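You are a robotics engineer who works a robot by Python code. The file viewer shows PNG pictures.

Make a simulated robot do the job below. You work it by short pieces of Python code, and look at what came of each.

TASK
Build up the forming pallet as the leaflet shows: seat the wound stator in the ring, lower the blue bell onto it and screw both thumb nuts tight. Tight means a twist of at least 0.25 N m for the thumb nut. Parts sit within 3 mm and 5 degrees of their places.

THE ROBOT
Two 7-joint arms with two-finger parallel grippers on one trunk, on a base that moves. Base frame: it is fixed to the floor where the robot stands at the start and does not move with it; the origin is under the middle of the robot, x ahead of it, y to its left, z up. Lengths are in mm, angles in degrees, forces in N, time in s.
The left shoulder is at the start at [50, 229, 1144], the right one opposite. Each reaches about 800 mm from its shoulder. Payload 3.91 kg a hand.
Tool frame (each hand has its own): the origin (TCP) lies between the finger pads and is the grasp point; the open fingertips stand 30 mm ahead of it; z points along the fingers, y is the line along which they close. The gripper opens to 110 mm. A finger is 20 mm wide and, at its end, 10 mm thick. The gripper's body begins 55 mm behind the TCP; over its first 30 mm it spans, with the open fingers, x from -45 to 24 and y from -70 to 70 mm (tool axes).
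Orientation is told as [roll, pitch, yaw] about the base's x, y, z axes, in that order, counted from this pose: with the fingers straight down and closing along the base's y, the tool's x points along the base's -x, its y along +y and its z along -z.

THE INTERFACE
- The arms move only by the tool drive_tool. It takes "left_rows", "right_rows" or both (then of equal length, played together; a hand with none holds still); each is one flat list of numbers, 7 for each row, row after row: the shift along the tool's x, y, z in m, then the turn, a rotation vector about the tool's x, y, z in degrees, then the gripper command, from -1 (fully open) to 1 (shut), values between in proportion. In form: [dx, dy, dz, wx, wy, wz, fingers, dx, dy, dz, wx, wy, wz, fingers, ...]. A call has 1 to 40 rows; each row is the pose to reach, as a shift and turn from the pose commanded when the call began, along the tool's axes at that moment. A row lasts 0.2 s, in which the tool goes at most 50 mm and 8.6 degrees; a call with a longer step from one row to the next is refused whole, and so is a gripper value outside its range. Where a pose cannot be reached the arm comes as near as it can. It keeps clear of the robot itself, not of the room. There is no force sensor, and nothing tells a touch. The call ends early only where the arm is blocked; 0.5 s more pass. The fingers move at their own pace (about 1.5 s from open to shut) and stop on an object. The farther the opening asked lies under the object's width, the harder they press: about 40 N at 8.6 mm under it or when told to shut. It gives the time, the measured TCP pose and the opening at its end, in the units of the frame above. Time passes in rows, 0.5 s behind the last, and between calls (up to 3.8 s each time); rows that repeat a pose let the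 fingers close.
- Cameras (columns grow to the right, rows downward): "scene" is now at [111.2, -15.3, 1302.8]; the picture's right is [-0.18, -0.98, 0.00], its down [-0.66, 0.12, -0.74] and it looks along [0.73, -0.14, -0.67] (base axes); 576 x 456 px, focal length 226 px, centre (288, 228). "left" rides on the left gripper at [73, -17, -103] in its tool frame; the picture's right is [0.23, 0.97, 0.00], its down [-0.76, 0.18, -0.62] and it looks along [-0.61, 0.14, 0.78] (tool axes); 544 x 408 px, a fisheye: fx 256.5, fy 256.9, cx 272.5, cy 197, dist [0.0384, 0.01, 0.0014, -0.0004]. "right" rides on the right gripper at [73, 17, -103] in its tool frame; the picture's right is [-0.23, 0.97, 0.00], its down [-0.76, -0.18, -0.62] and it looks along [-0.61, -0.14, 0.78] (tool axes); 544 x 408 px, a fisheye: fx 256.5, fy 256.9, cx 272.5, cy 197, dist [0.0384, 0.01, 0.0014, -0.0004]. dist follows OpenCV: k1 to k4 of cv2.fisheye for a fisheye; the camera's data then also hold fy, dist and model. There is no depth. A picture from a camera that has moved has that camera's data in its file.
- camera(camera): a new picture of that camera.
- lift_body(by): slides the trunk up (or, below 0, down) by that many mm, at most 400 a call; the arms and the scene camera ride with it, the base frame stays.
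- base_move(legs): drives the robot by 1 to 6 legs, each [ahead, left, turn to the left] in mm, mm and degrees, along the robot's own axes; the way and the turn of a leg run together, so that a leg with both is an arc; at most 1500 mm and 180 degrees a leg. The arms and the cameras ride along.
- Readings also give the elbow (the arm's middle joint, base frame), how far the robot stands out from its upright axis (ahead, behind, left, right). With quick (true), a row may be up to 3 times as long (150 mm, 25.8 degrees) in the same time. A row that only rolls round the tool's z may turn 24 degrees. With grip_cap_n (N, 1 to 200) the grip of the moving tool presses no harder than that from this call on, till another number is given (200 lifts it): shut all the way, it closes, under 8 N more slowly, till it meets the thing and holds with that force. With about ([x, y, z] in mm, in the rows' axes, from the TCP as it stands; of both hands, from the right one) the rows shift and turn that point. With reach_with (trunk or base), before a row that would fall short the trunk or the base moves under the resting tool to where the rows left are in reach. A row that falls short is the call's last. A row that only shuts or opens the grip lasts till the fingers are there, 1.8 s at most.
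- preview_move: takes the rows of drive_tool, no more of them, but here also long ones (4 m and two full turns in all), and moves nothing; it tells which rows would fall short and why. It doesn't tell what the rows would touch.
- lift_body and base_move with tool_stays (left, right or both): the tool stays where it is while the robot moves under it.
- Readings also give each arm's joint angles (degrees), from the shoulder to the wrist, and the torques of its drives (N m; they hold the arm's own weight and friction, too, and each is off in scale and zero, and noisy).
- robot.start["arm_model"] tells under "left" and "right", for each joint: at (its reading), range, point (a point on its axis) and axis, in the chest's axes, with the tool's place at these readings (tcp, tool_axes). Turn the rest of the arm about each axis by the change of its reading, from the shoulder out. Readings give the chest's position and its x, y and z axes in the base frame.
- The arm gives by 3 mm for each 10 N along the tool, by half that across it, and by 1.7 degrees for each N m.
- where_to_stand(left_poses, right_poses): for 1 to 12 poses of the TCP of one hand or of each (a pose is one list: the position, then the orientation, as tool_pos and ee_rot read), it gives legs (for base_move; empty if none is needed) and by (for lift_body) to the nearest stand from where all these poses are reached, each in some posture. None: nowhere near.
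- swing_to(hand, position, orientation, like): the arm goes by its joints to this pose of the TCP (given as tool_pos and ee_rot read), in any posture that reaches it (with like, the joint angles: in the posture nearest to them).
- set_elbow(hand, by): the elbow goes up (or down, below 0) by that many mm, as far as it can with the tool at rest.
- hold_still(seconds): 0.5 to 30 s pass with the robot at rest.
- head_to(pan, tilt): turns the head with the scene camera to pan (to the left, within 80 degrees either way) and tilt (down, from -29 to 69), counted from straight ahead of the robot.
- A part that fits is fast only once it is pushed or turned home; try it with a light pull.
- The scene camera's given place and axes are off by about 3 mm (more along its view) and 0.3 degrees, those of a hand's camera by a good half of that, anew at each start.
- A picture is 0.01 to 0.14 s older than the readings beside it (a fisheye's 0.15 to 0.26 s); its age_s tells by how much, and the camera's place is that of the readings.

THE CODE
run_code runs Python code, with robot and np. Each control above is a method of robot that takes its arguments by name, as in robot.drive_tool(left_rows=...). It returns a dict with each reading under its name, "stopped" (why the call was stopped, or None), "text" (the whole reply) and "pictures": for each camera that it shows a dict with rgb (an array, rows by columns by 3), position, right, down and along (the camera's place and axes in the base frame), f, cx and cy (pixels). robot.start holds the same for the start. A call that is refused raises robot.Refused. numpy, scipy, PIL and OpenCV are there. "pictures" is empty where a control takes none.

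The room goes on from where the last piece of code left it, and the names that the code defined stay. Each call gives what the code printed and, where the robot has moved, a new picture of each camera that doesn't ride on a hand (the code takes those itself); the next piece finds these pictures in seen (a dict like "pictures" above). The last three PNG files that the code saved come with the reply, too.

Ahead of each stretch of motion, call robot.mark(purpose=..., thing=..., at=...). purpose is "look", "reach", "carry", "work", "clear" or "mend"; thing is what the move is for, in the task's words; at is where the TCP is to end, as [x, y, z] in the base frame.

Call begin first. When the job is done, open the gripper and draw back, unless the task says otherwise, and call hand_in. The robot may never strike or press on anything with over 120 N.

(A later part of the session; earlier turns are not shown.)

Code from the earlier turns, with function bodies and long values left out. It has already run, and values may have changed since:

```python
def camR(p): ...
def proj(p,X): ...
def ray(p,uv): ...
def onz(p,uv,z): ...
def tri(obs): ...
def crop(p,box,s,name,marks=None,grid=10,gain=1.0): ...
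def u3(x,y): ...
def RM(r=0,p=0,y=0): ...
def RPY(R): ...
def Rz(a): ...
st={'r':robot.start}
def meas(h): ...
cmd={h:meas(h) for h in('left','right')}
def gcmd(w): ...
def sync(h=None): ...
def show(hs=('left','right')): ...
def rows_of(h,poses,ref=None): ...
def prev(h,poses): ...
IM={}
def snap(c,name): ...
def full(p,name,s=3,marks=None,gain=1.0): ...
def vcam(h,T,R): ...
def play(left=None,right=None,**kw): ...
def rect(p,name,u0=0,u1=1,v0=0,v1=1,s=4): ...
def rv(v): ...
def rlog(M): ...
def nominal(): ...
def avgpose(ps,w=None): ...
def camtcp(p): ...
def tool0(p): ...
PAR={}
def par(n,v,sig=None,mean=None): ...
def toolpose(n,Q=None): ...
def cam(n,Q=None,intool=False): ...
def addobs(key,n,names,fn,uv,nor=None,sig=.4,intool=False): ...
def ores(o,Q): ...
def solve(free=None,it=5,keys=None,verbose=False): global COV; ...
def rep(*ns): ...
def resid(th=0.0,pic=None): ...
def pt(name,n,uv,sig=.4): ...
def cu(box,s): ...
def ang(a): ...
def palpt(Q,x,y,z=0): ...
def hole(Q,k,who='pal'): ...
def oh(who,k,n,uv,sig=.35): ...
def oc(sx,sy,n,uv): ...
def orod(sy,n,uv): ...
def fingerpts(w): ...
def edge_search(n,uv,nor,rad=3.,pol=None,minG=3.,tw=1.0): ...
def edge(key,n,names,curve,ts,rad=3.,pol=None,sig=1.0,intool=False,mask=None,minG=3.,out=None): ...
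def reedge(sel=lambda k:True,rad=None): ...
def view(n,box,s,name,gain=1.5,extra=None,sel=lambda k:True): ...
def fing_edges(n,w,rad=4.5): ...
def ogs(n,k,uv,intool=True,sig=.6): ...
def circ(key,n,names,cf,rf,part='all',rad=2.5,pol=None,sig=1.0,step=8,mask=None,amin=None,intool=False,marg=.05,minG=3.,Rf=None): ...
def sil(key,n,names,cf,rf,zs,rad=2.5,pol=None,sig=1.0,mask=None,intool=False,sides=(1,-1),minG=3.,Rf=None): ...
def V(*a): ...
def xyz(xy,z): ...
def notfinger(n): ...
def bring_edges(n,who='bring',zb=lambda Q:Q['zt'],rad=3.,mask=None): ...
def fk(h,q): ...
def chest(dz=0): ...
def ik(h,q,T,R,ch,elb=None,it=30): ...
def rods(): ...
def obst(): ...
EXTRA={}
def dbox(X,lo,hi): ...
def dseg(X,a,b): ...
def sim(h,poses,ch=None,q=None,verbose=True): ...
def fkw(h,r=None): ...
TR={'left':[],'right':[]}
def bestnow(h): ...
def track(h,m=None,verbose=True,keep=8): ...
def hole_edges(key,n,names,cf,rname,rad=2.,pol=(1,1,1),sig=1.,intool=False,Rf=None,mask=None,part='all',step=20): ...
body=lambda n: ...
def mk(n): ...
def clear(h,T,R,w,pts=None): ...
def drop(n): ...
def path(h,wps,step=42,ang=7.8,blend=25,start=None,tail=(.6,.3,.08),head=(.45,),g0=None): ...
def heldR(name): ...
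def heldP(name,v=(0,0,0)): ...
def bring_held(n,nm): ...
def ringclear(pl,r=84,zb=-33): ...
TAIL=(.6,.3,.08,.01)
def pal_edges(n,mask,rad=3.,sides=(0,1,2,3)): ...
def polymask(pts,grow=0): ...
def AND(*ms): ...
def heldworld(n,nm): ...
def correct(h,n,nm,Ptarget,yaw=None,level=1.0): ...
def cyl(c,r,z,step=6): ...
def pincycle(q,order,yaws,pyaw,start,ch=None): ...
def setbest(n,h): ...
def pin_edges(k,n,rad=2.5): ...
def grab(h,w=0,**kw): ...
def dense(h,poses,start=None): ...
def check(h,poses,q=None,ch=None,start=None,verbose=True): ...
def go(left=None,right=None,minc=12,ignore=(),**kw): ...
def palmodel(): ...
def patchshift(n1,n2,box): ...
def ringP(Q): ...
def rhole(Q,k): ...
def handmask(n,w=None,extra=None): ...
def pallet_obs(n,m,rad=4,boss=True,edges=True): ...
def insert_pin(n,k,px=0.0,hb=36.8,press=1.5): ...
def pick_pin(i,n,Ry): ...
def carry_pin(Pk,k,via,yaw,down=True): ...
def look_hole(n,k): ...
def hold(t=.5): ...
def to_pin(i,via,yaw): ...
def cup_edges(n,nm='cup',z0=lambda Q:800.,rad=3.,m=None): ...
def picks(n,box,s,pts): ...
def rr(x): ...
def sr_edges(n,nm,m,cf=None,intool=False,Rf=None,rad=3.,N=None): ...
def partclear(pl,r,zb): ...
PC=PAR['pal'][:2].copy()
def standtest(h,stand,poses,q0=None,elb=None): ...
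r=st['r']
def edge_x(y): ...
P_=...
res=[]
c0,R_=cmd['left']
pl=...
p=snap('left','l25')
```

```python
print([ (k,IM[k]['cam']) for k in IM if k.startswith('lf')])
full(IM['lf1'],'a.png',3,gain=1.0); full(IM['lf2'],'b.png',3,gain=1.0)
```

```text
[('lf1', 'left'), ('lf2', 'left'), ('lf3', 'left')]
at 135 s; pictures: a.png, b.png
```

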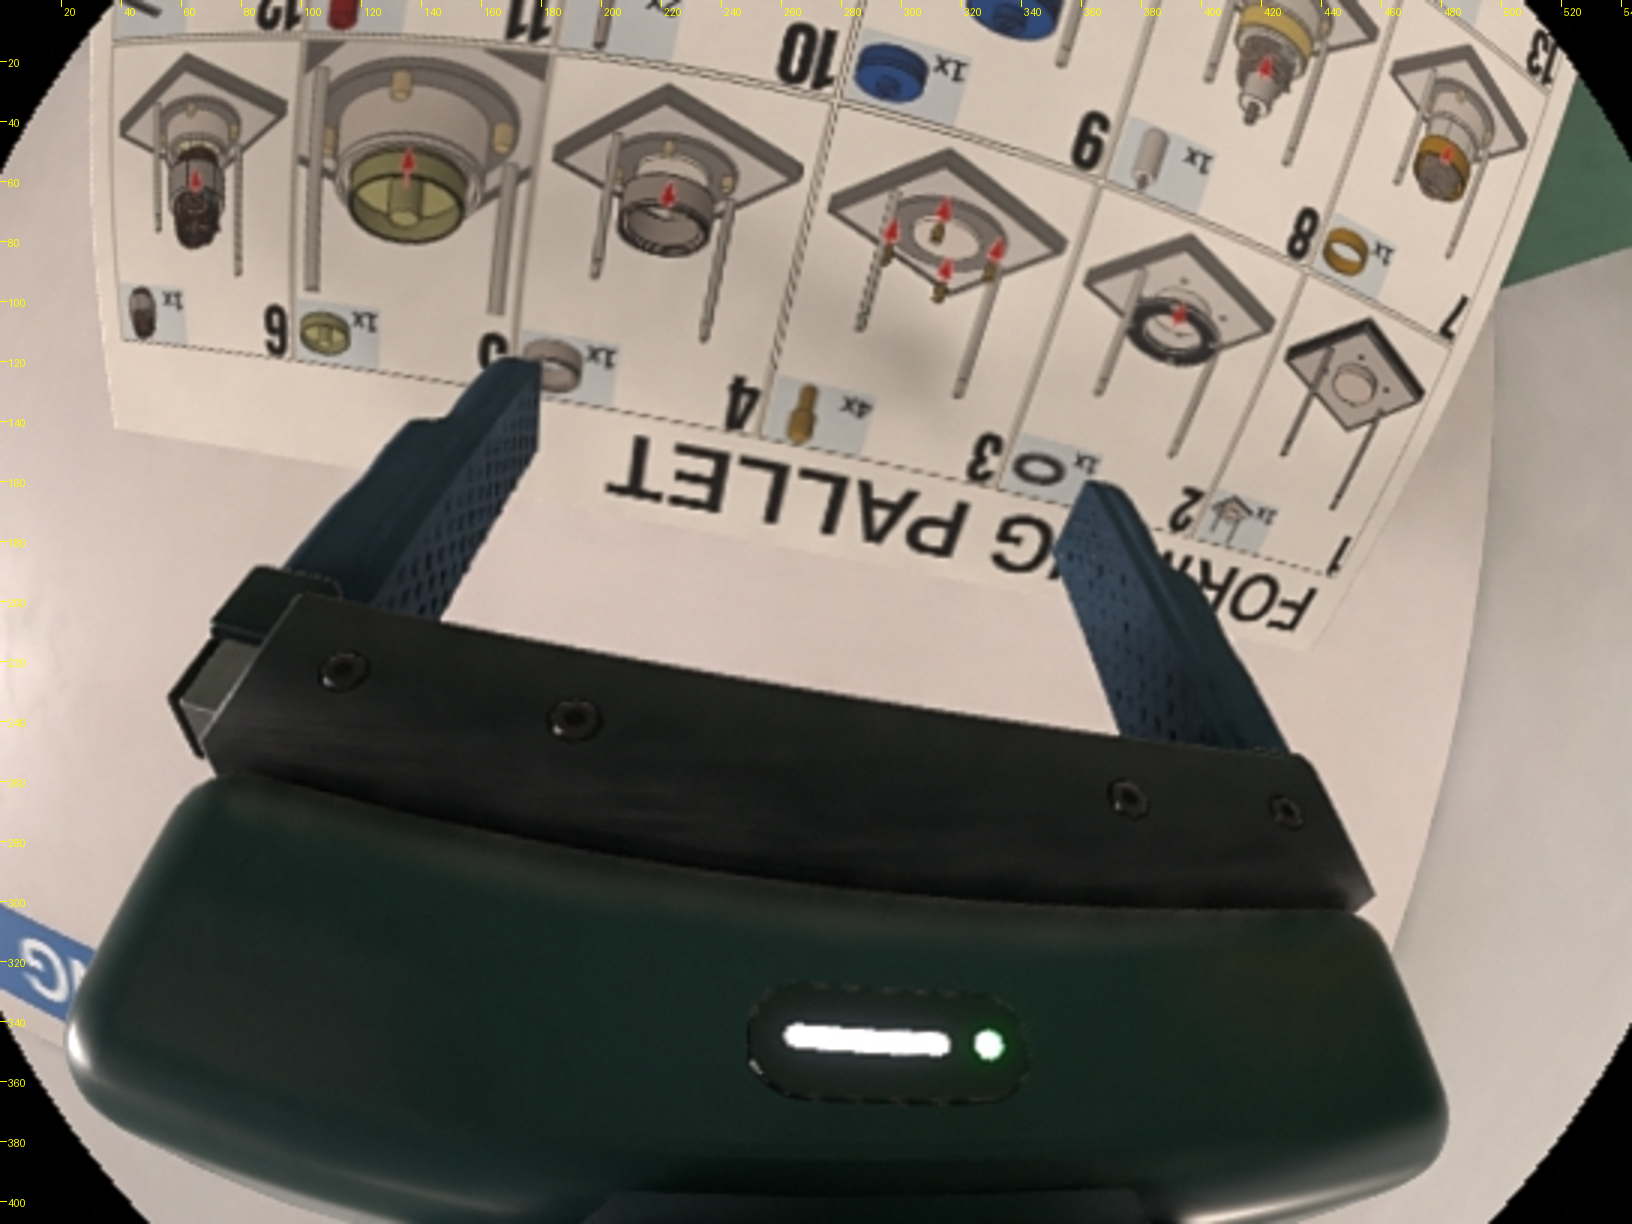

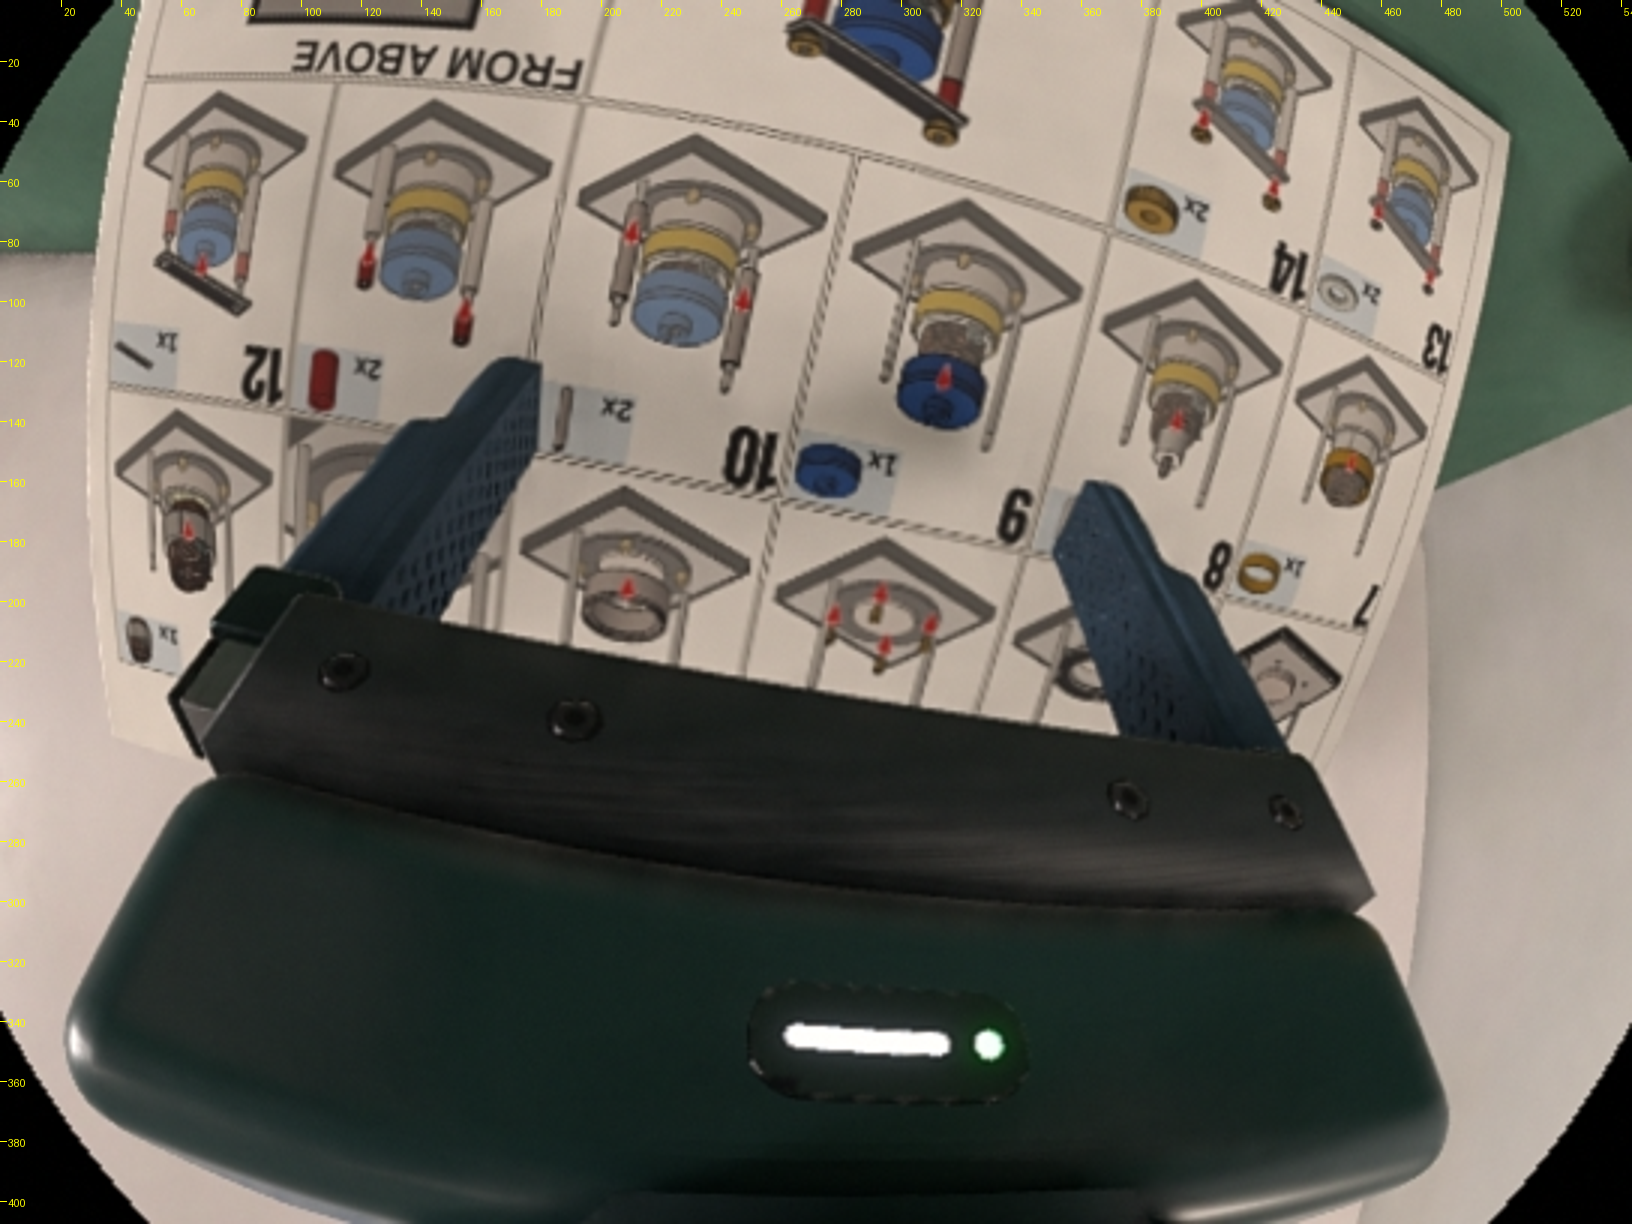

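```python
robot.mark(purpose='reach',thing='olive cup',at=[790,-473,846])
st['r']=robot.base_move(legs=[[-3,-80,20.5]]); sync(); TR['left']=[]; TR['right']=[]
show(); track('right'); track('left')
p=snap('right','r29'); full(p,'a.png',2,gain=1.3)
```

```text
t 139.4 stopped stopped in leg 1: the robot was blocked (the scanner: something stands in the base's way); the commanded pose is now the measured one base [178.0, -213.5, 11.2] chest z 1255.9
  left [ 526.7  101.9 1098.7] [0.1, 0.2, 66.7] w 66.7 | meas-cmd [0. 0. 0.] [0. 0. 0.]
    q [106.5, 58.1, -103.3, 116.1, -81.7, 87.0, -67.7] tq [10.05, -1.2, 6.75, -1.5, 0.09, 0.03, 0.12] elb [304.7, 303.3, 1304.0]
  right [ 712.5 -412.3 1059. ] [0.3, -0.2, -112.2] w 47.5 | meas-cmd [0. 0. 0.] [0. 0. 0.]
    q [94.3, 55.3, -97.1, 94.8, -88.1, 86.4, -17.2] tq [12.49, -0.73, 5.99, 0.5, -0.1, 0.01, -0.02] elb [506.0, -629.8, 1267.1]
track right [-0.06  0.14  0.28  0.04  0.05  0.  ] resid [0. 0. 0.] [ 0.  0. -0.]
track left [-0.79  0.44  0.16 -0.01  0.02  0.01] resid [0. 0. 0.] [-0. -0.  0.]
at 139 s; pictures: scene, a.png
```

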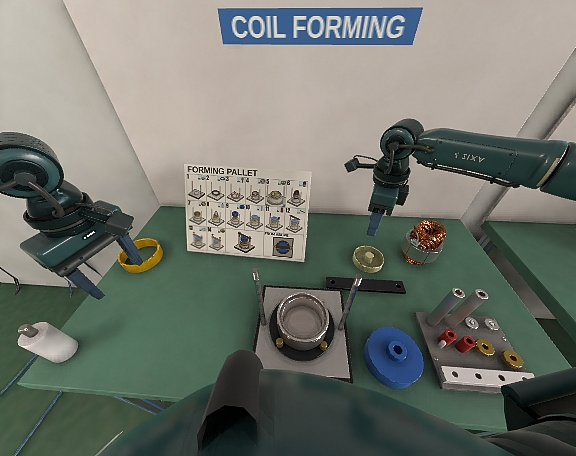

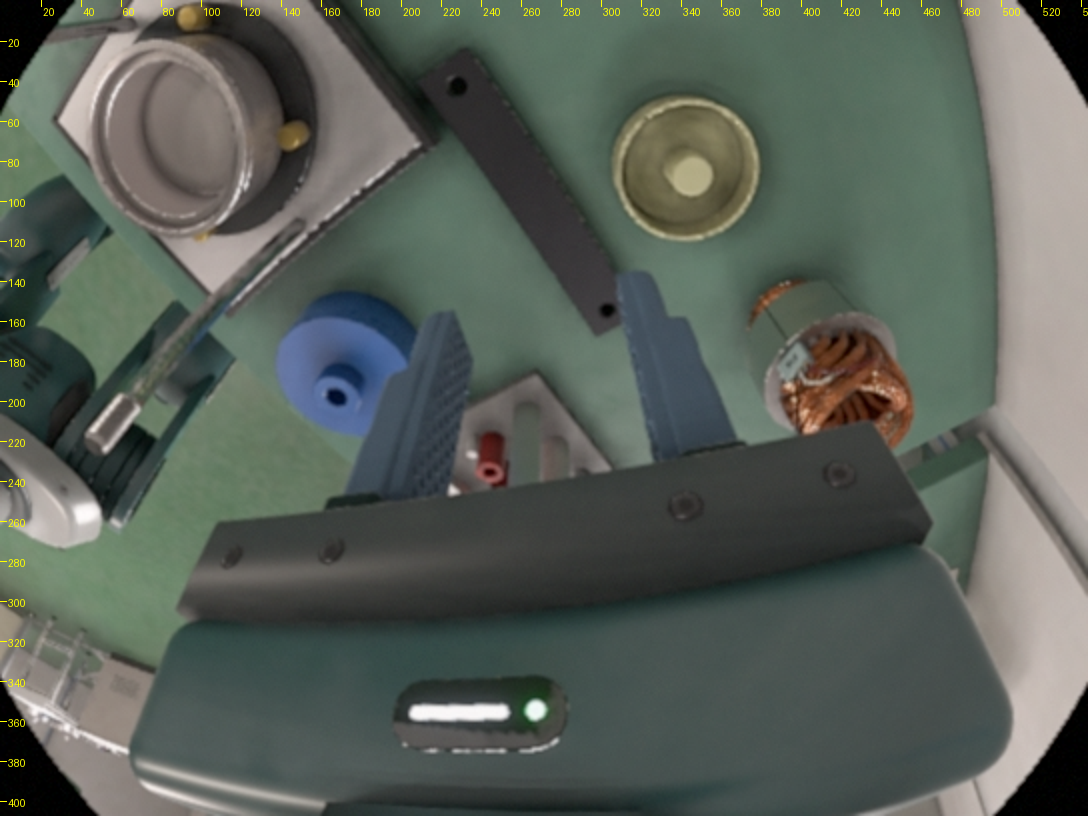

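```python
print(st['r']['text'])
for z in (1256,1220,1180,1140):
    print(z,standtest('right',(178,-213.5,11.2,z),P_))
p=snap('left','l26'); full(p,'a.png',2,gain=1.5)
snap('scene','s16'); crop(IM['s16'],(0,300,576,456),3,'b.png',gain=1.8)
crop(IM['r29'],(0,80,200,300),5,'c.png',gain=1.8)
```

```text
time: 139.4
left_tool_pos: [526.7, 101.9, 1098.7]
left_ee_rot: [0.1, 0.2, 66.7]
left_width: 66.7
left_joint angles: [106.5, 58.1, -103.3, 116.1, -81.7, 87.0, -67.7]
left_joint torques: [10.05, -1.2, 6.75, -1.5, 0.09, 0.03, 0.12]
left_elbow: [304.7, 303.3, 1304.0]
right_tool_pos: [712.5, -412.3, 1059.0]
right_ee_rot: [0.3, -0.2, -112.2]
right_width: 47.5
right_joint angles: [94.3, 55.3, -97.1, 94.8, -88.1, 86.4, -17.2]
right_joint torques: [12.49, -0.73, 5.99, 0.5, -0.1, 0.01, -0.02]
right_elbow: [506.0, -629.8, 1267.1]
trunk travel left (down, up): [-476.0, 27.0]
robot x, y, heading: [178.0, -213.5, 11.2]
stands out: [567.0, 295.0, 548.0, 537.0]
chest position: [175.5, -212.9, 1255.9]
chest axes: [[0.981, 0.1938, 0.0], [-0.1938, 0.981, 0.0], [0.0, 0.0, 1.0]]
head pan, tilt: [-10.6, 42.3]
stopped in leg 1: the robot was blocked (the scanner: something stands in the base's way); the commanded pose is now the measured one
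1256 [(np.float64(0.0), 46, 6, 175, 184, 59, 1199), (np.float64(0.0), 46, 3, 145, 157, 51, 1171), (np.float64(0.0), 40, 6, 79, 182, 101, 1214), (np.float64(0.0), 34, 4, 19, 161, 109, 1182), (np.float64(0.0), 36, 6, 145, 196, 91, 1248), (np.float64(0.0), 23, 4, 176, 178, 25, 1193), (np.float64(0.0), 27, 4, 82, 192, 116, 1226)]
1220 [(np.float64(0.0), 42, 6, 162, 166, 63, 1180), (np.float64(0.0), 46, 3, 132, 140, 57, 1154), (np.float64(0.0), 37, 6, 74, 170, 103, 1195), (np.float64(0.0), 31, 4, 14, 153, 112, 1165), (np.float64(0.0), 32, 6, 138, 180, 92, 1227), (np.float64(0.0), 31, 4, 166, 165, 33, 1178), (np.float64(0.0), 25, 4, 77, 178, 118, 1205)]
1180 [(np.float64(0.0), 38, 6, 146, 144, 66, 1157), (np.float64(0.0), 43, 6, 117, 121, 62, 1134), (np.float64(0.0), 33, 6, 69, 157, 105, 1174), (np.float64(0.0), 27, 4, 9, 137, 116, 1146), (np.float64(0.0), 27, 6, 129, 162, 92, 1203), (np.float64(0.0), 34, 6, 150, 146, 38, 1156), (np.float64(0.0), 24, 4, 71, 163, 119, 1183)]
1140 [(np.float64(0.0), 33, 6, 128, 122, 68, 1133), (np.float64(0.0), 39, 6, 100, 100, 66, 1111), (np.float64(0.0), 29, 6, 63, 142, 106, 1154), (np.float64(0.0), 25, 4, 3, 118, 118, 1128), (np.float64(0.0), 23, 6, 120, 145, 91, 1180), (np.float64(0.0), 30, 6, 132, 123, 40, 1132), (np.float64(0.0), 24, 4, 64, 150, 119, 1162)]
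at 139 s; pictures: a.png, b.png, c.png
```

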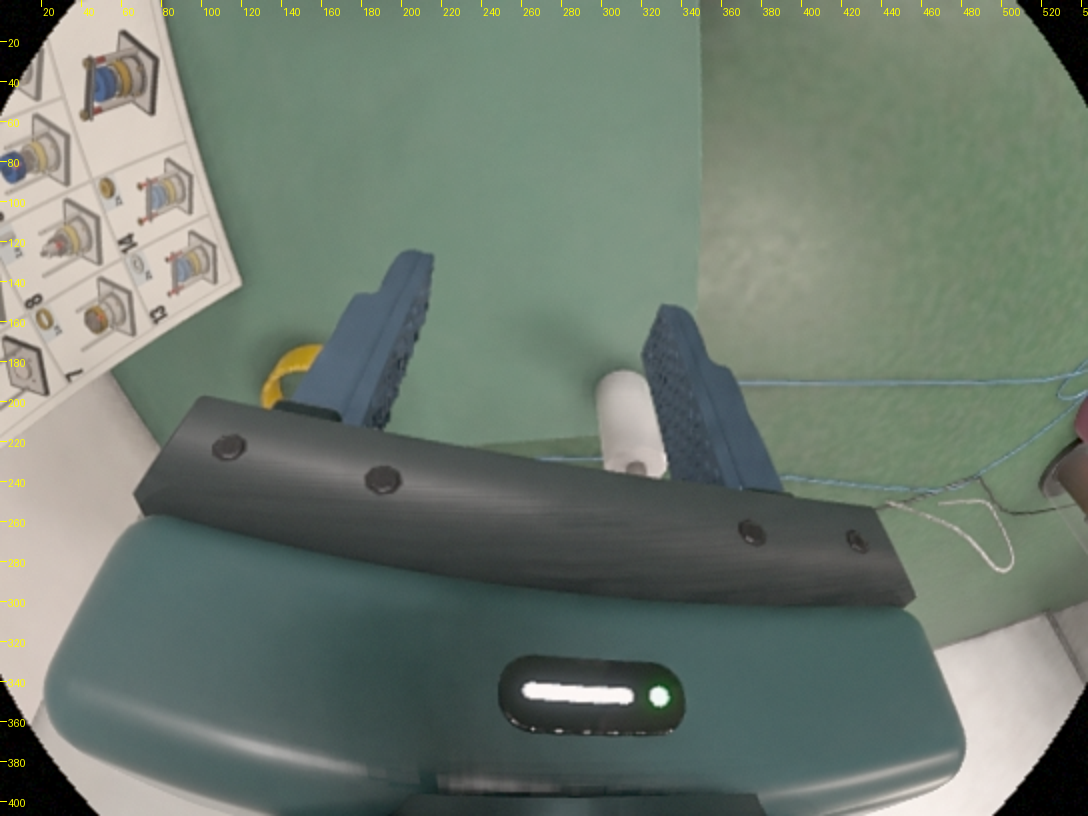

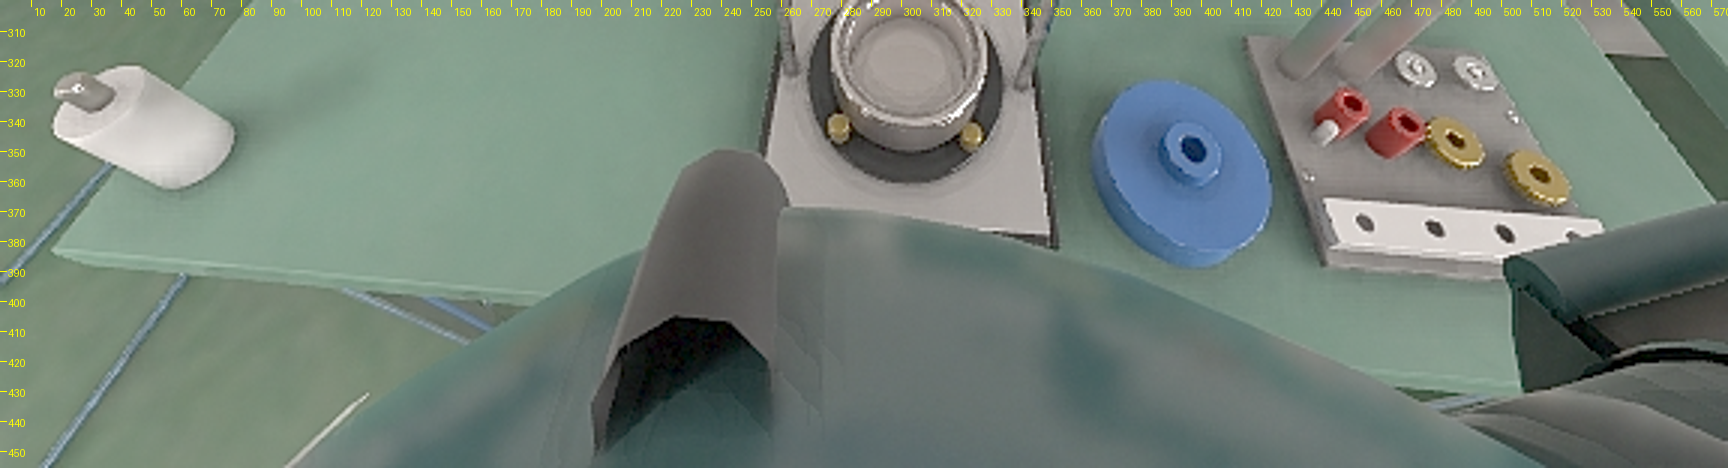

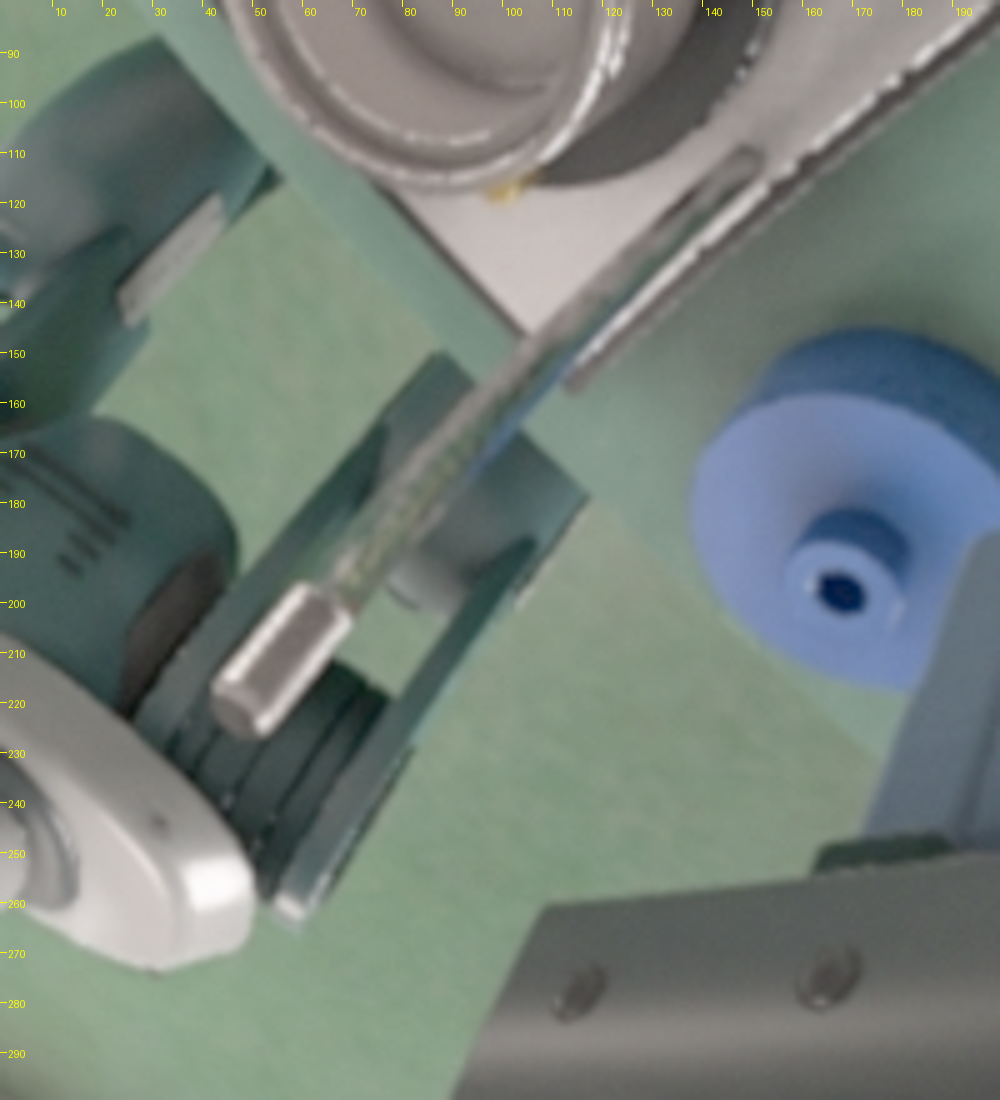

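```python
for n,uvs in (('l23',[(408,193),(452,164)]),('r28',[(95,146),(124,166),(20,165)])):
    c=cam(n)
    for uv in uvs:
        print(n,uv,[np.round(onz(c,np.array(uv,float),z)) for z in (100,300,450,600,700)])
print([k for k in robot.start if k!='pictures']); print(robot.start['text'][:3000])
```

```text
l23 (408, 193) [array([-356., -184.,  100.]), array([-145., -209.,  300.]), array([  13., -227.,  450.]), array([ 172., -246.,  600.]), array([ 277., -258.,  700.])]
l23 (452, 164) [array([-389., -443.,  100.]), array([-171., -410.,  300.]), array([  -7., -386.,  450.]), array([ 157., -362.,  600.]), array([ 266., -346.,  700.])]
r28 (95, 146) [array([-289.,  -79.,  100.]), array([-100., -143.,  300.]), array([  42., -191.,  450.]), array([ 184., -239.,  600.]), array([ 279., -271.,  700.])]
r28 (124, 166) [array([-290., -273.,  100.]), array([-100., -301.,  300.]), array([  42., -321.,  450.]), array([ 184., -342.,  600.]), array([ 279., -356.,  700.])]
r28 (20, 165) [array([-832.,  398.,  100.]), array([-540.,  244.,  300.]), array([-322.,  129.,  450.]), array([-103.,   14.,  600.]), array([ 43., -63., 700.])]
['stopped', 'text', 'time', 'left_tool_pos', 'left_ee_rot', 'left_width', 'left_joint angles', 'left_joint torques', 'left_elbow', 'right_tool_pos', 'right_ee_rot', 'right_width', 'right_joint angles', 'right_joint torques', 'right_elbow', 'trunk travel left (down, up)', 'robot x, y, heading', 'stands out', 'chest position', 'chest axes', 'head pan, tilt', 'arm_model']
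time: 0.0
left_tool_pos: [415.3, -42.0, 1148.3]
left_ee_rot: [-0.1, -0.1, 0.1]
left_width: 109.9
left_joint angles: [124.7, 5.3, -98.7, 79.6, -55.3, 91.7, -107.7]
left_joint torques: [11.82, 2.85, 6.08, -3.88, 0.02, 0.01, 0.09]
left_elbow: [306.2, 239.4, 1318.9]
right_tool_pos: [307.1, -402.6, 1086.1]
right_ee_rot: [0.0, 0.0, 0.0]
right_width: 110.0
right_joint angles: [48.2, 89.8, -20.8, 120.6, -75.4, 113.4, -146.2]
right_joint torques: [5.76, 6.41, 4.69, -0.19, -0.05, 0.09, -0.04]
right_elbow: [70.5, -538.1, 1152.9]
trunk travel left (down, up): [-364.0, 139.0]
robot x, y, heading: [-1.0, -0.1, -0.1]
stands out: [460.0, 295.0, 298.0, 600.0]
chest position: [-0.1, 0.4, 1144.3]
chest axes: [[1.0, 0.0, 0.0], [0.0, 1.0, 0.0], [0.0, 0.0, 1.0]]
head pan, tilt: [-10.6, 42.3]
at 139 s; pictures: none, as the robot has not moved
```

```python
n='r29'; m=handmask(n)
par('srP',[552.5,-238.7,885],[2,2,3])
srpts=np.vstack([cyl(PC,63,z,10) for z in (832,886)])
mm=AND(m,polymask(proj(cam(n),srpts),3))
for rad in (4,2.5):
    cup_edges(n,rad=rad,m=m); pallet_obs(n,mm,rad,boss=False)
    solve(['cup','cupd','n_'+n])
rep('cup','cupd','n_'+n); resid(0,n)
view(n,(20,0,400,180),3,'a.png',extra=np.vstack([cyl(PC,62.5,884.5),cyl(PC,57,884.5),cyl(PC,49.5,876)]))
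```

```text
cup [ 789.76 -472.89] +- [0.43 0.33]
cupd [49.08 26.85 13.39 33.69] +- [0.39 0.87 0.51 1.01]
n_r29 [-0.21 -0.32  0.35 -0.02  0.05  0.02] +- [0.3  0.3  0.33 0.06 0.06 0.06]
(('cup', 'ot'), 'r29') rms 0.31 med 0.04 n 28
(('cup', 'ob'), 'r29') rms 0.68 med -0.15 n 9
(('cup', 'pt'), 'r29') rms 0.13 med 0.03 n 13
(('bringP', 'ot'), 'r29') rms 0.27 med 0.23 n 16
(('bringP', 'ob'), 'r29') rms 0.50 med -0.27 n 28
(('pal', 'e', 0), 'r29') rms 0.25 med -0.16 n 19
(('pal', 'e', 1), 'r29') rms 0.24 med 0.22 n 14
(('pal', 'e', 2), 'r29') rms 0.13 med -0.08 n 12
(('pal', 'e', 3), 'r29') rms 0.48 med 0.19 n 17
at 139 s; pictures: a.png
```

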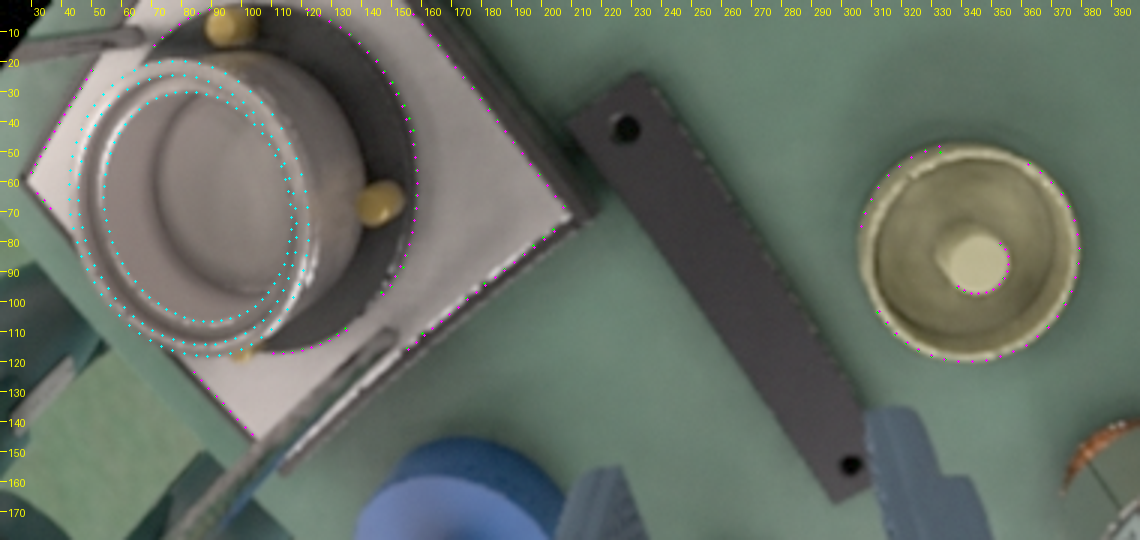

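```python
EXTRA['stator']=(812,-645,830,890,57)
cp=PAR['cup']; Rg=RM(0,0,-112)
robot.mark(purpose='reach',thing='olive cup',at=[cp[0],cp[1],846])
pl=path('right',[(xyz(cp,910),Rg,48),(xyz(cp,846),Rg,48,30)],tail=TAIL,blend=30)
go(right=pl); track('right')
p=snap('right','r30'); full(p,'a.png',2,gain=1.3)
```

```text
right 10 rows; err 0.0 q [  71.   40. -100.   51.  -88.   63.  -44.] margins [ 76.  63.  47.  49.  74.  30. 128.] elbow [ 536. -562. 1170.] {'body': 50, 'wrist': 86, 'cam': 142, 'fing': 90, 'fore': 137, 'upper': 156}
t 141.7 stopped None base [178.0, -213.5, 11.2] chest z 1255.9
  right [ 790.1 -472.3  846.2] [0.3, -0.2, -112.2] w 47.5 | meas-cmd [0.34 0.59 0.2 ] [-0.3 -0.2 -0.2]
    q [70.0, 40.0, -98.4, 52.0, -89.5, 63.9, -43.5] tq [14.01, 2.26, 4.06, 0.78, -0.12, 0.0, 0.0] elb [536.5, -563.2, 1170.0]
track right [-0.03  0.54  0.38 -0.13 -0.09 -0.11] resid [-0.11  0.52  0.05] [-0.13 -0.05 -0.07]
at 142 s; pictures: scene, a.png
```

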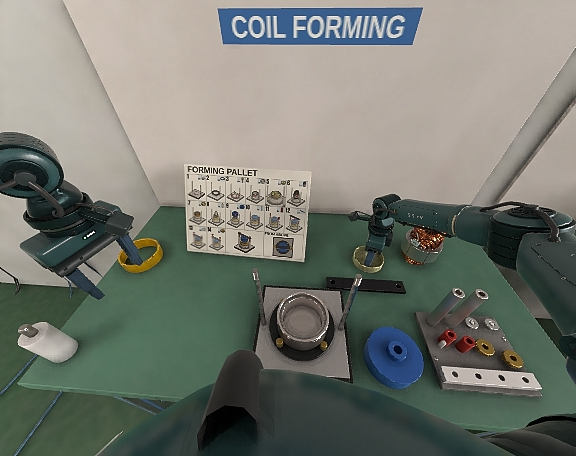

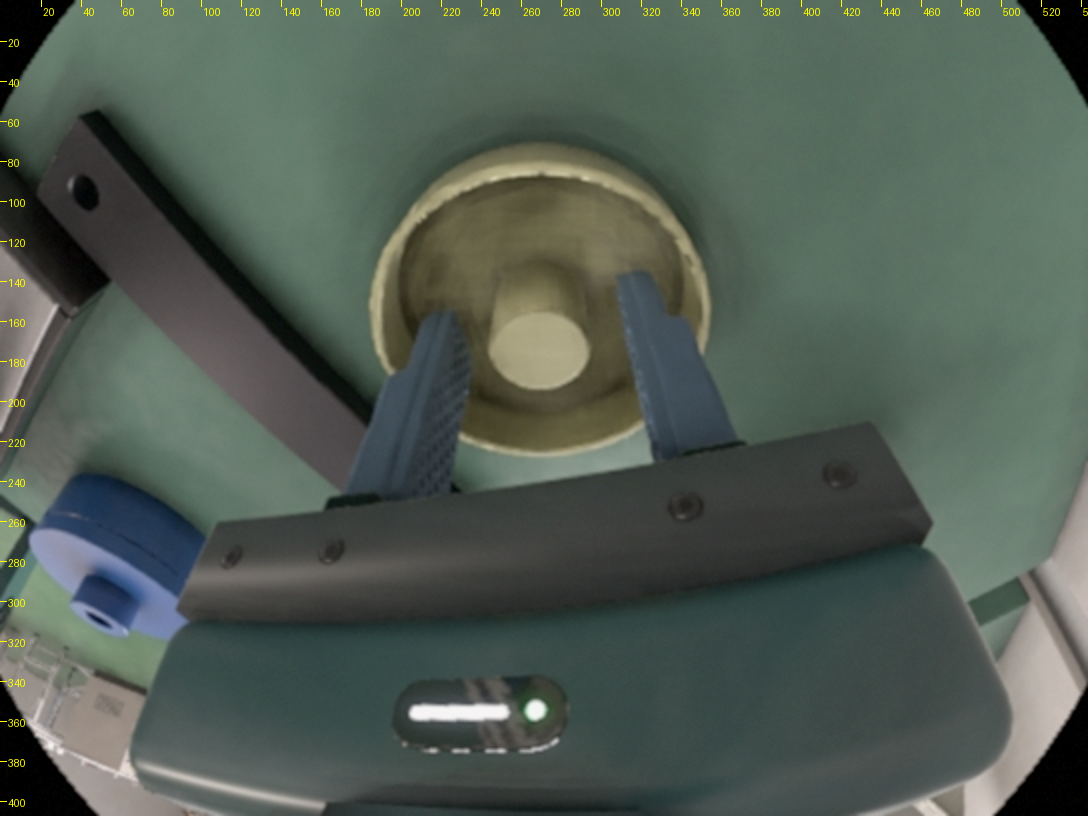

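```python
n='r30'; m=handmask(n)
for rad in (4,2.5):
    cup_edges(n,rad=rad,m=m); solve(['cup','cupd','n_'+n])
rep('cup','cupd','n_'+n); T,R=toolpose(n); print('cup in tool',R.T@(xyz(PAR['cup'],800)-T))
w=grab('right',15)
c0=cmd['right'][0]; Rp=RM(0,0,-124)
pl=path('right',[(xyz(c0,900),Rg,15,30),(V(690,-290,990),RM(0,0,-120),15),(xyz(PC,985)+V(10,0,0),Rp,15),(xyz(PC,938),Rp,15,25)],tail=TAIL,blend=35)
check('right',pl); print(partclear(dense('right',pl),50,-47))
p=snap('right','r31'); view('r31',(150,40,400,260),4,'a.png')
```

```text
cup [ 789.71 -472.62] +- [0.24 0.25]
cupd [49.35 26.52 13.66 33.21] +- [0.25 0.65 0.34 0.72]
n_r30 [ 0.07 -0.44  0.22 -0.01  0.    0.  ] +- [0.3  0.29 0.34 0.08 0.08 0.08]
cup in tool [-0.29 -0.34 46.88]
t 142.5 stopped None base [178.0, -213.5, 11.2] chest z 1255.9
  right [ 790.  -472.5  846.1] [0.0, 0.3, -112.2] w 26.6 | meas-cmd [ 0.27 -0.15 -0.28] [ 0.4  -0.03 -0.09]
    q [69.9, 40.2, -98.1, 52.0, -89.1, 63.7, -44.0] tq [14.38, 2.04, 4.21, 0.57, -0.16, 0.06, -0.03] elb [534.9, -565.8, 1165.7]
right 16 rows; err 0.0 q [  79.   34. -103.  114. -106.   77.   39.] margins [ 85.  57.  44.  29.  58.  35. 129.] elbow [ 557. -530. 1202.] {'body': 36, 'wrist': 49, 'cam': 39, 'fing': 73, 'fore': 60, 'upper': 157}
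43
at 143 s; pictures: scene, a.png
```

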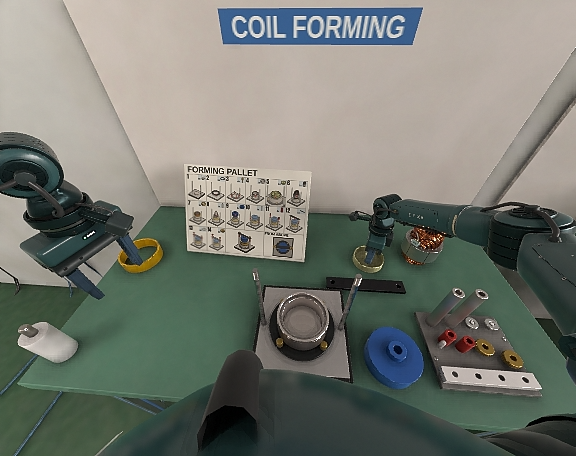

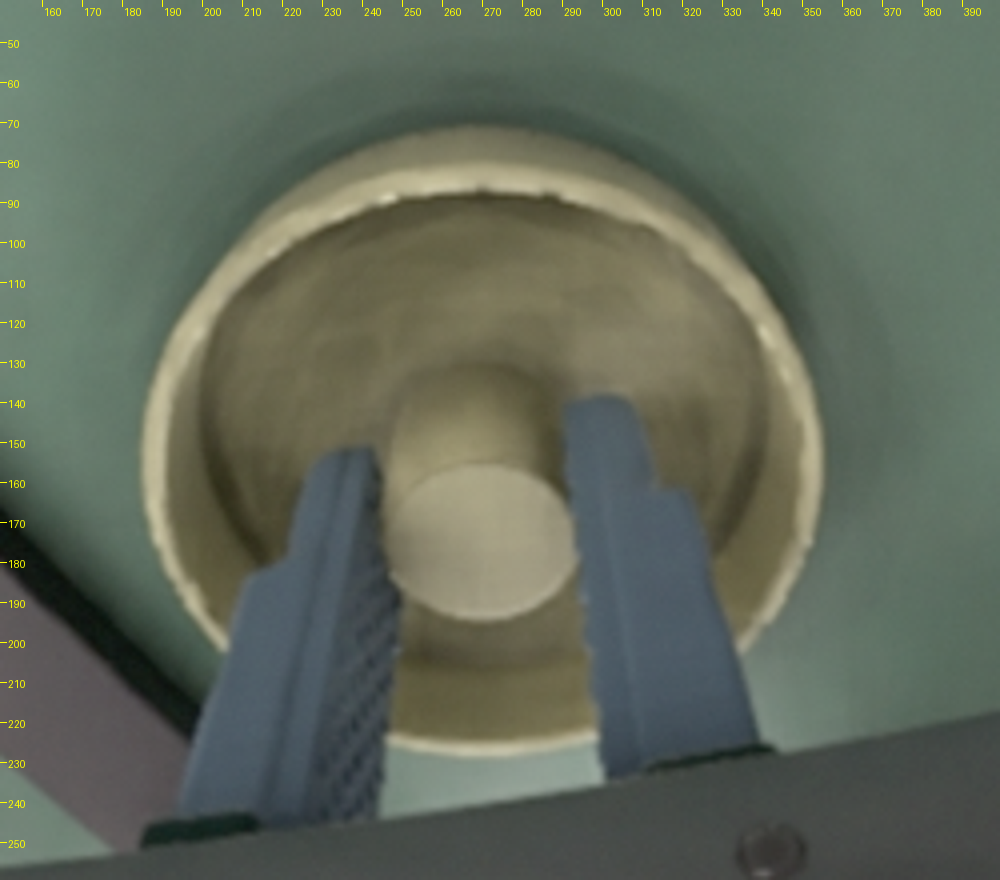

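```python
robot.mark(purpose='carry',thing='olive cup',at=[552.5,-238.7,885])
go(right=pl)
p=snap('right','r32'); full(p,'a.png',2,gain=1.3)
```

```text
right 16 rows; err 0.0 q [  79.   34. -103.  114. -106.   77.   39.] margins [ 85.  57.  44.  29.  58.  35. 129.] elbow [ 557. -530. 1202.] {'body': 36, 'wrist': 49, 'cam': 39, 'fing': 73, 'fore': 60, 'upper': 157}
t 145.9 stopped None base [178.0, -213.5, 11.2] chest z 1255.6
  right [ 552.9 -240.8  938.6] [-0.3, -0.2, -124.0] w 26.6 | meas-cmd [ 0.4  -2.11  0.6 ] [ 0.    0.36 -0.  ]
    q [80.9, 33.6, -104.6, 114.5, -105.2, 75.5, 38.9] tq [11.81, -0.69, 5.41, 2.25, -0.1, 0.02, -0.08] elb [561.4, -532.5, 1207.9]
at 146 s; pictures: scene, a.png
```

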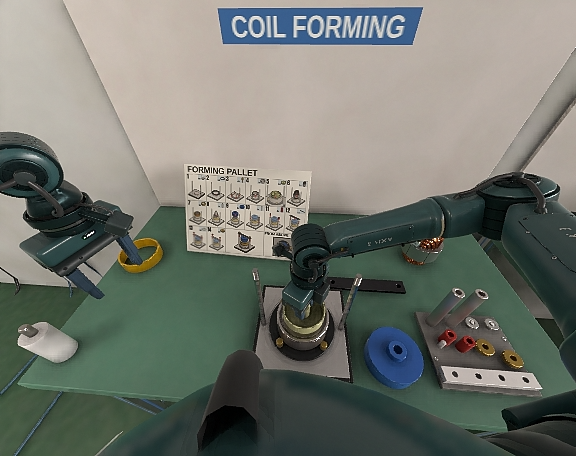

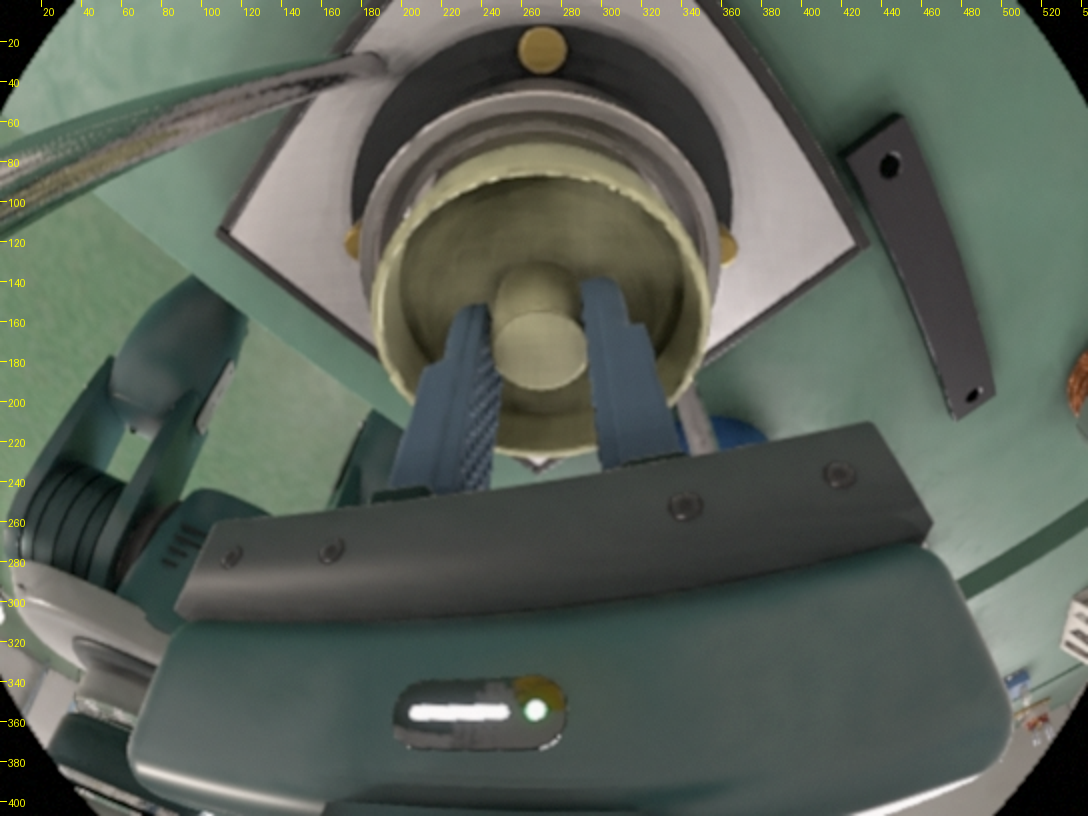

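```python
n='r32'
par('hc',[-0.3,0,46.9,0,0,0],[1,1,.6,.5,.5,.001])
cuppts=np.vstack([cyl((0,0),50,z,10) for z in (20,47)])
m=handmask(n); m2=handmask(n,extra=cuppts); mm=AND(m2,polymask(proj(cam(n),srpts),3))
def heldcup(n,nm,m,rad):
    N=[nm,'cupd']; kw=dict(mask=m,minG=6,intool=True,Rf=heldR(nm),step=6)
    circ((nm,'ot'),n,N,heldP(nm,lambda Q:(0,0,Q['cupd'][1])),lambda Q:Q['cupd'][0],'away',rad,pol=[0,-.3,1],**kw)
    circ((nm,'ob'),n,N,heldP(nm),lambda Q:Q['cupd'][0],'toward',rad,marg=.15,pol=[0,-.6,1],**kw)
    circ((nm,'pt'),n,N,heldP(nm,lambda Q:(0,0,Q['cupd'][3])),lambda Q:Q['cupd'][2],'away',rad*.7,pol=[-1,-1,-1],**kw)
def srplaced(n,m,rad):
    N=['srP','srd']; kw=dict(mask=m,step=4,minG=8)
    circ(('srP','ot'),n,N,lambda Q:Q['srP']-V(0,0,.5),lambda Q:Q['srd'][0],'away',rad,pol=[-1,-1,-1],**kw)
    circ(('srP','ob'),n,N+['pal','bringP'],lambda Q:xyz(Q['srP'],ringP(Q)[2]+.7),lambda Q:Q['srd'][0],'toward',rad,pol=[-1,-1,-1],marg=.05,**kw)
    circ(('srP','st'),n,N,lambda Q:Q['srP'],lambda Q:Q['srd'][1],'all',rad*.7,pol=[1,1,1],sig=1.5,**kw)
PAR['n_'+n]=np.zeros(6)
for rad in (4,2.5):
    heldcup(n,'hc',m,rad); pallet_obs(n,mm,rad,boss=False); solve(['hc','n_'+n])
for rad in (3,2):
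    srplaced(n,m2,rad); solve(['srP'])
rep('hc','srP','n_'+n); resid(0,n); print(heldworld(n,'hc')[0],RPY(heldworld(n,'hc')[1]))
view(n,(160,0,380,200),5,'a.png')
```

```text
Traceback (most recent call last):
  File "code85", line 18, in <module>
    heldcup(n,'hc',m,rad); pallet_obs(n,mm,rad,boss=False); solve(['hc','n_'+n])
                                                            ~~~~~^^^^^^^^^^^^^^^
  File "code12", line 57, in solve
    w=1/PRI[n][1]**2; A[idx[n],idx[n]]+=w; b[idx[n]]+=w*(PRI[n][0]-PAR[n])
        ~~~^^^
KeyError: 'n_r32'
at 146 s; pictures: none, as the robot has not moved
```

```python
drop(n)
for rad in (4,2.5):
    heldcup(n,'hc',m,rad); pallet_obs(n,mm,rad,boss=False); solve(['hc','n_'+n])
for rad in (3,2):
    srplaced(n,m2,rad); solve(['srP'])
rep('hc','srP','n_'+n); resid(0,n); print(heldworld(n,'hc')[0],RPY(heldworld(n,'hc')[1]))
view(n,(160,0,380,200),5,'a.png')
```

```text
hc [-0.43  0.02 46.83  0.02  0.02  0.  ] +- None
srP [ 552.79 -238.14  887.55] +- [0.17 0.17 0.92]
n_r32 [ 0.3   0.4   0.12  0.01 -0.05 -0.07] +- None
(('hc', 'ot'), 'r32') rms 1.43 med -0.67 n 4
(('hc', 'pt'), 'r32') rms 0.06 med -0.01 n 15
(('bringP', 'ot'), 'r32') rms 0.32 med 0.03 n 44
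(('pal', 'e', 0), 'r32') rms 0.13 med -0.06 n 22
(('pal', 'e', 1), 'r32') rms 0.41 med 0.34 n 17
(('pal', 'e', 2), 'r32') rms 0.30 med -0.29 n 14
(('pal', 'e', 3), 'r32') rms 0.47 med 0.45 n 14
(('srP', 'ot'), 'r32') rms 0.29 med -0.22 n 19
(('srP', 'ob'), 'r32') rms 0.38 med 0.37 n 9
(('srP', 'st'), 'r32') rms 0.57 med -0.09 n 32
[ 552.21 -240.06  892.43] [-179.72    0.14   56.  ]
at 146 s; pictures: a.png
```

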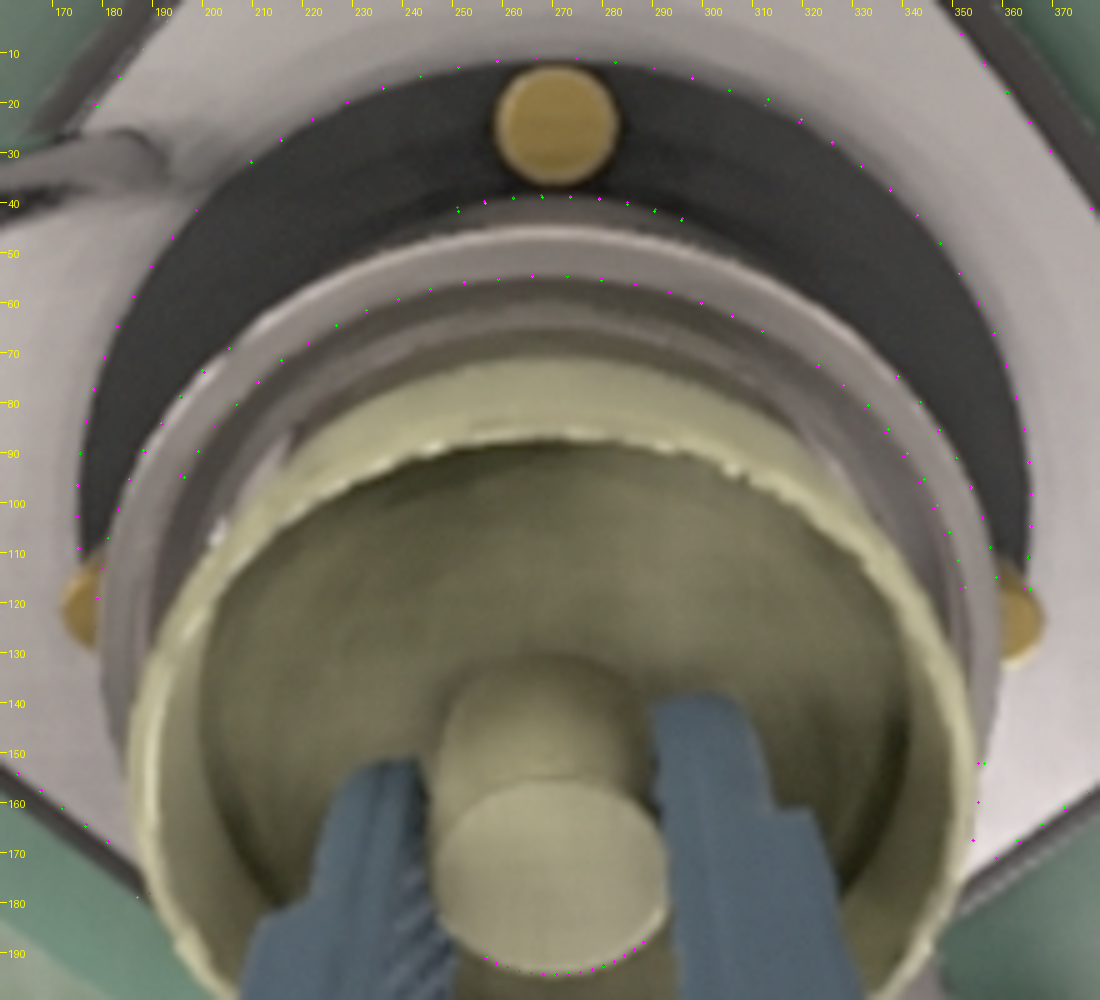

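```python
Pw,Rw=heldworld(n,'hc'); tgt=V(552.7,-238.3,0); d=xyz(tgt,0)-xyz(Pw,0); print(d)
c0,R_=cmd['right']; c1=c0+d
pl=[(c1+V(0,0,-z),R_,15) for z in (4,9,14,18,20,20.5)]
go(right=pl)
p=snap('right','r33'); crop(p,(160,0,380,240),4,'a.png',gain=1.4)
```

```text
[0.49 1.76 0.  ]
right 6 rows; err 0.0 q [  79.   32. -106.  112. -108.   74.   39.] margins [ 90.  55.  41.  30.  56.  40. 133.] elbow [ 559. -524. 1197.] {'body': 38, 'wrist': 47, 'cam': 38, 'fing': 73, 'fore': 45, 'upper': 172}
t 147.3 stopped None base [178.0, -213.5, 11.2] chest z 1255.6
  right [ 553.1 -238.5  919.1] [-0.3, -0.2, -124.0] w 26.6 | meas-cmd [ 0.12 -1.57  1.6 ] [ 0.    0.36 -0.  ]
    q [78.8, 32.7, -105.7, 112.7, -107.4, 73.9, 38.8] tq [11.75, -0.48, 5.29, 2.5, -0.24, -0.04, 0.04] elb [561.0, -529.3, 1197.9]
at 147 s; pictures: scene, a.png
```

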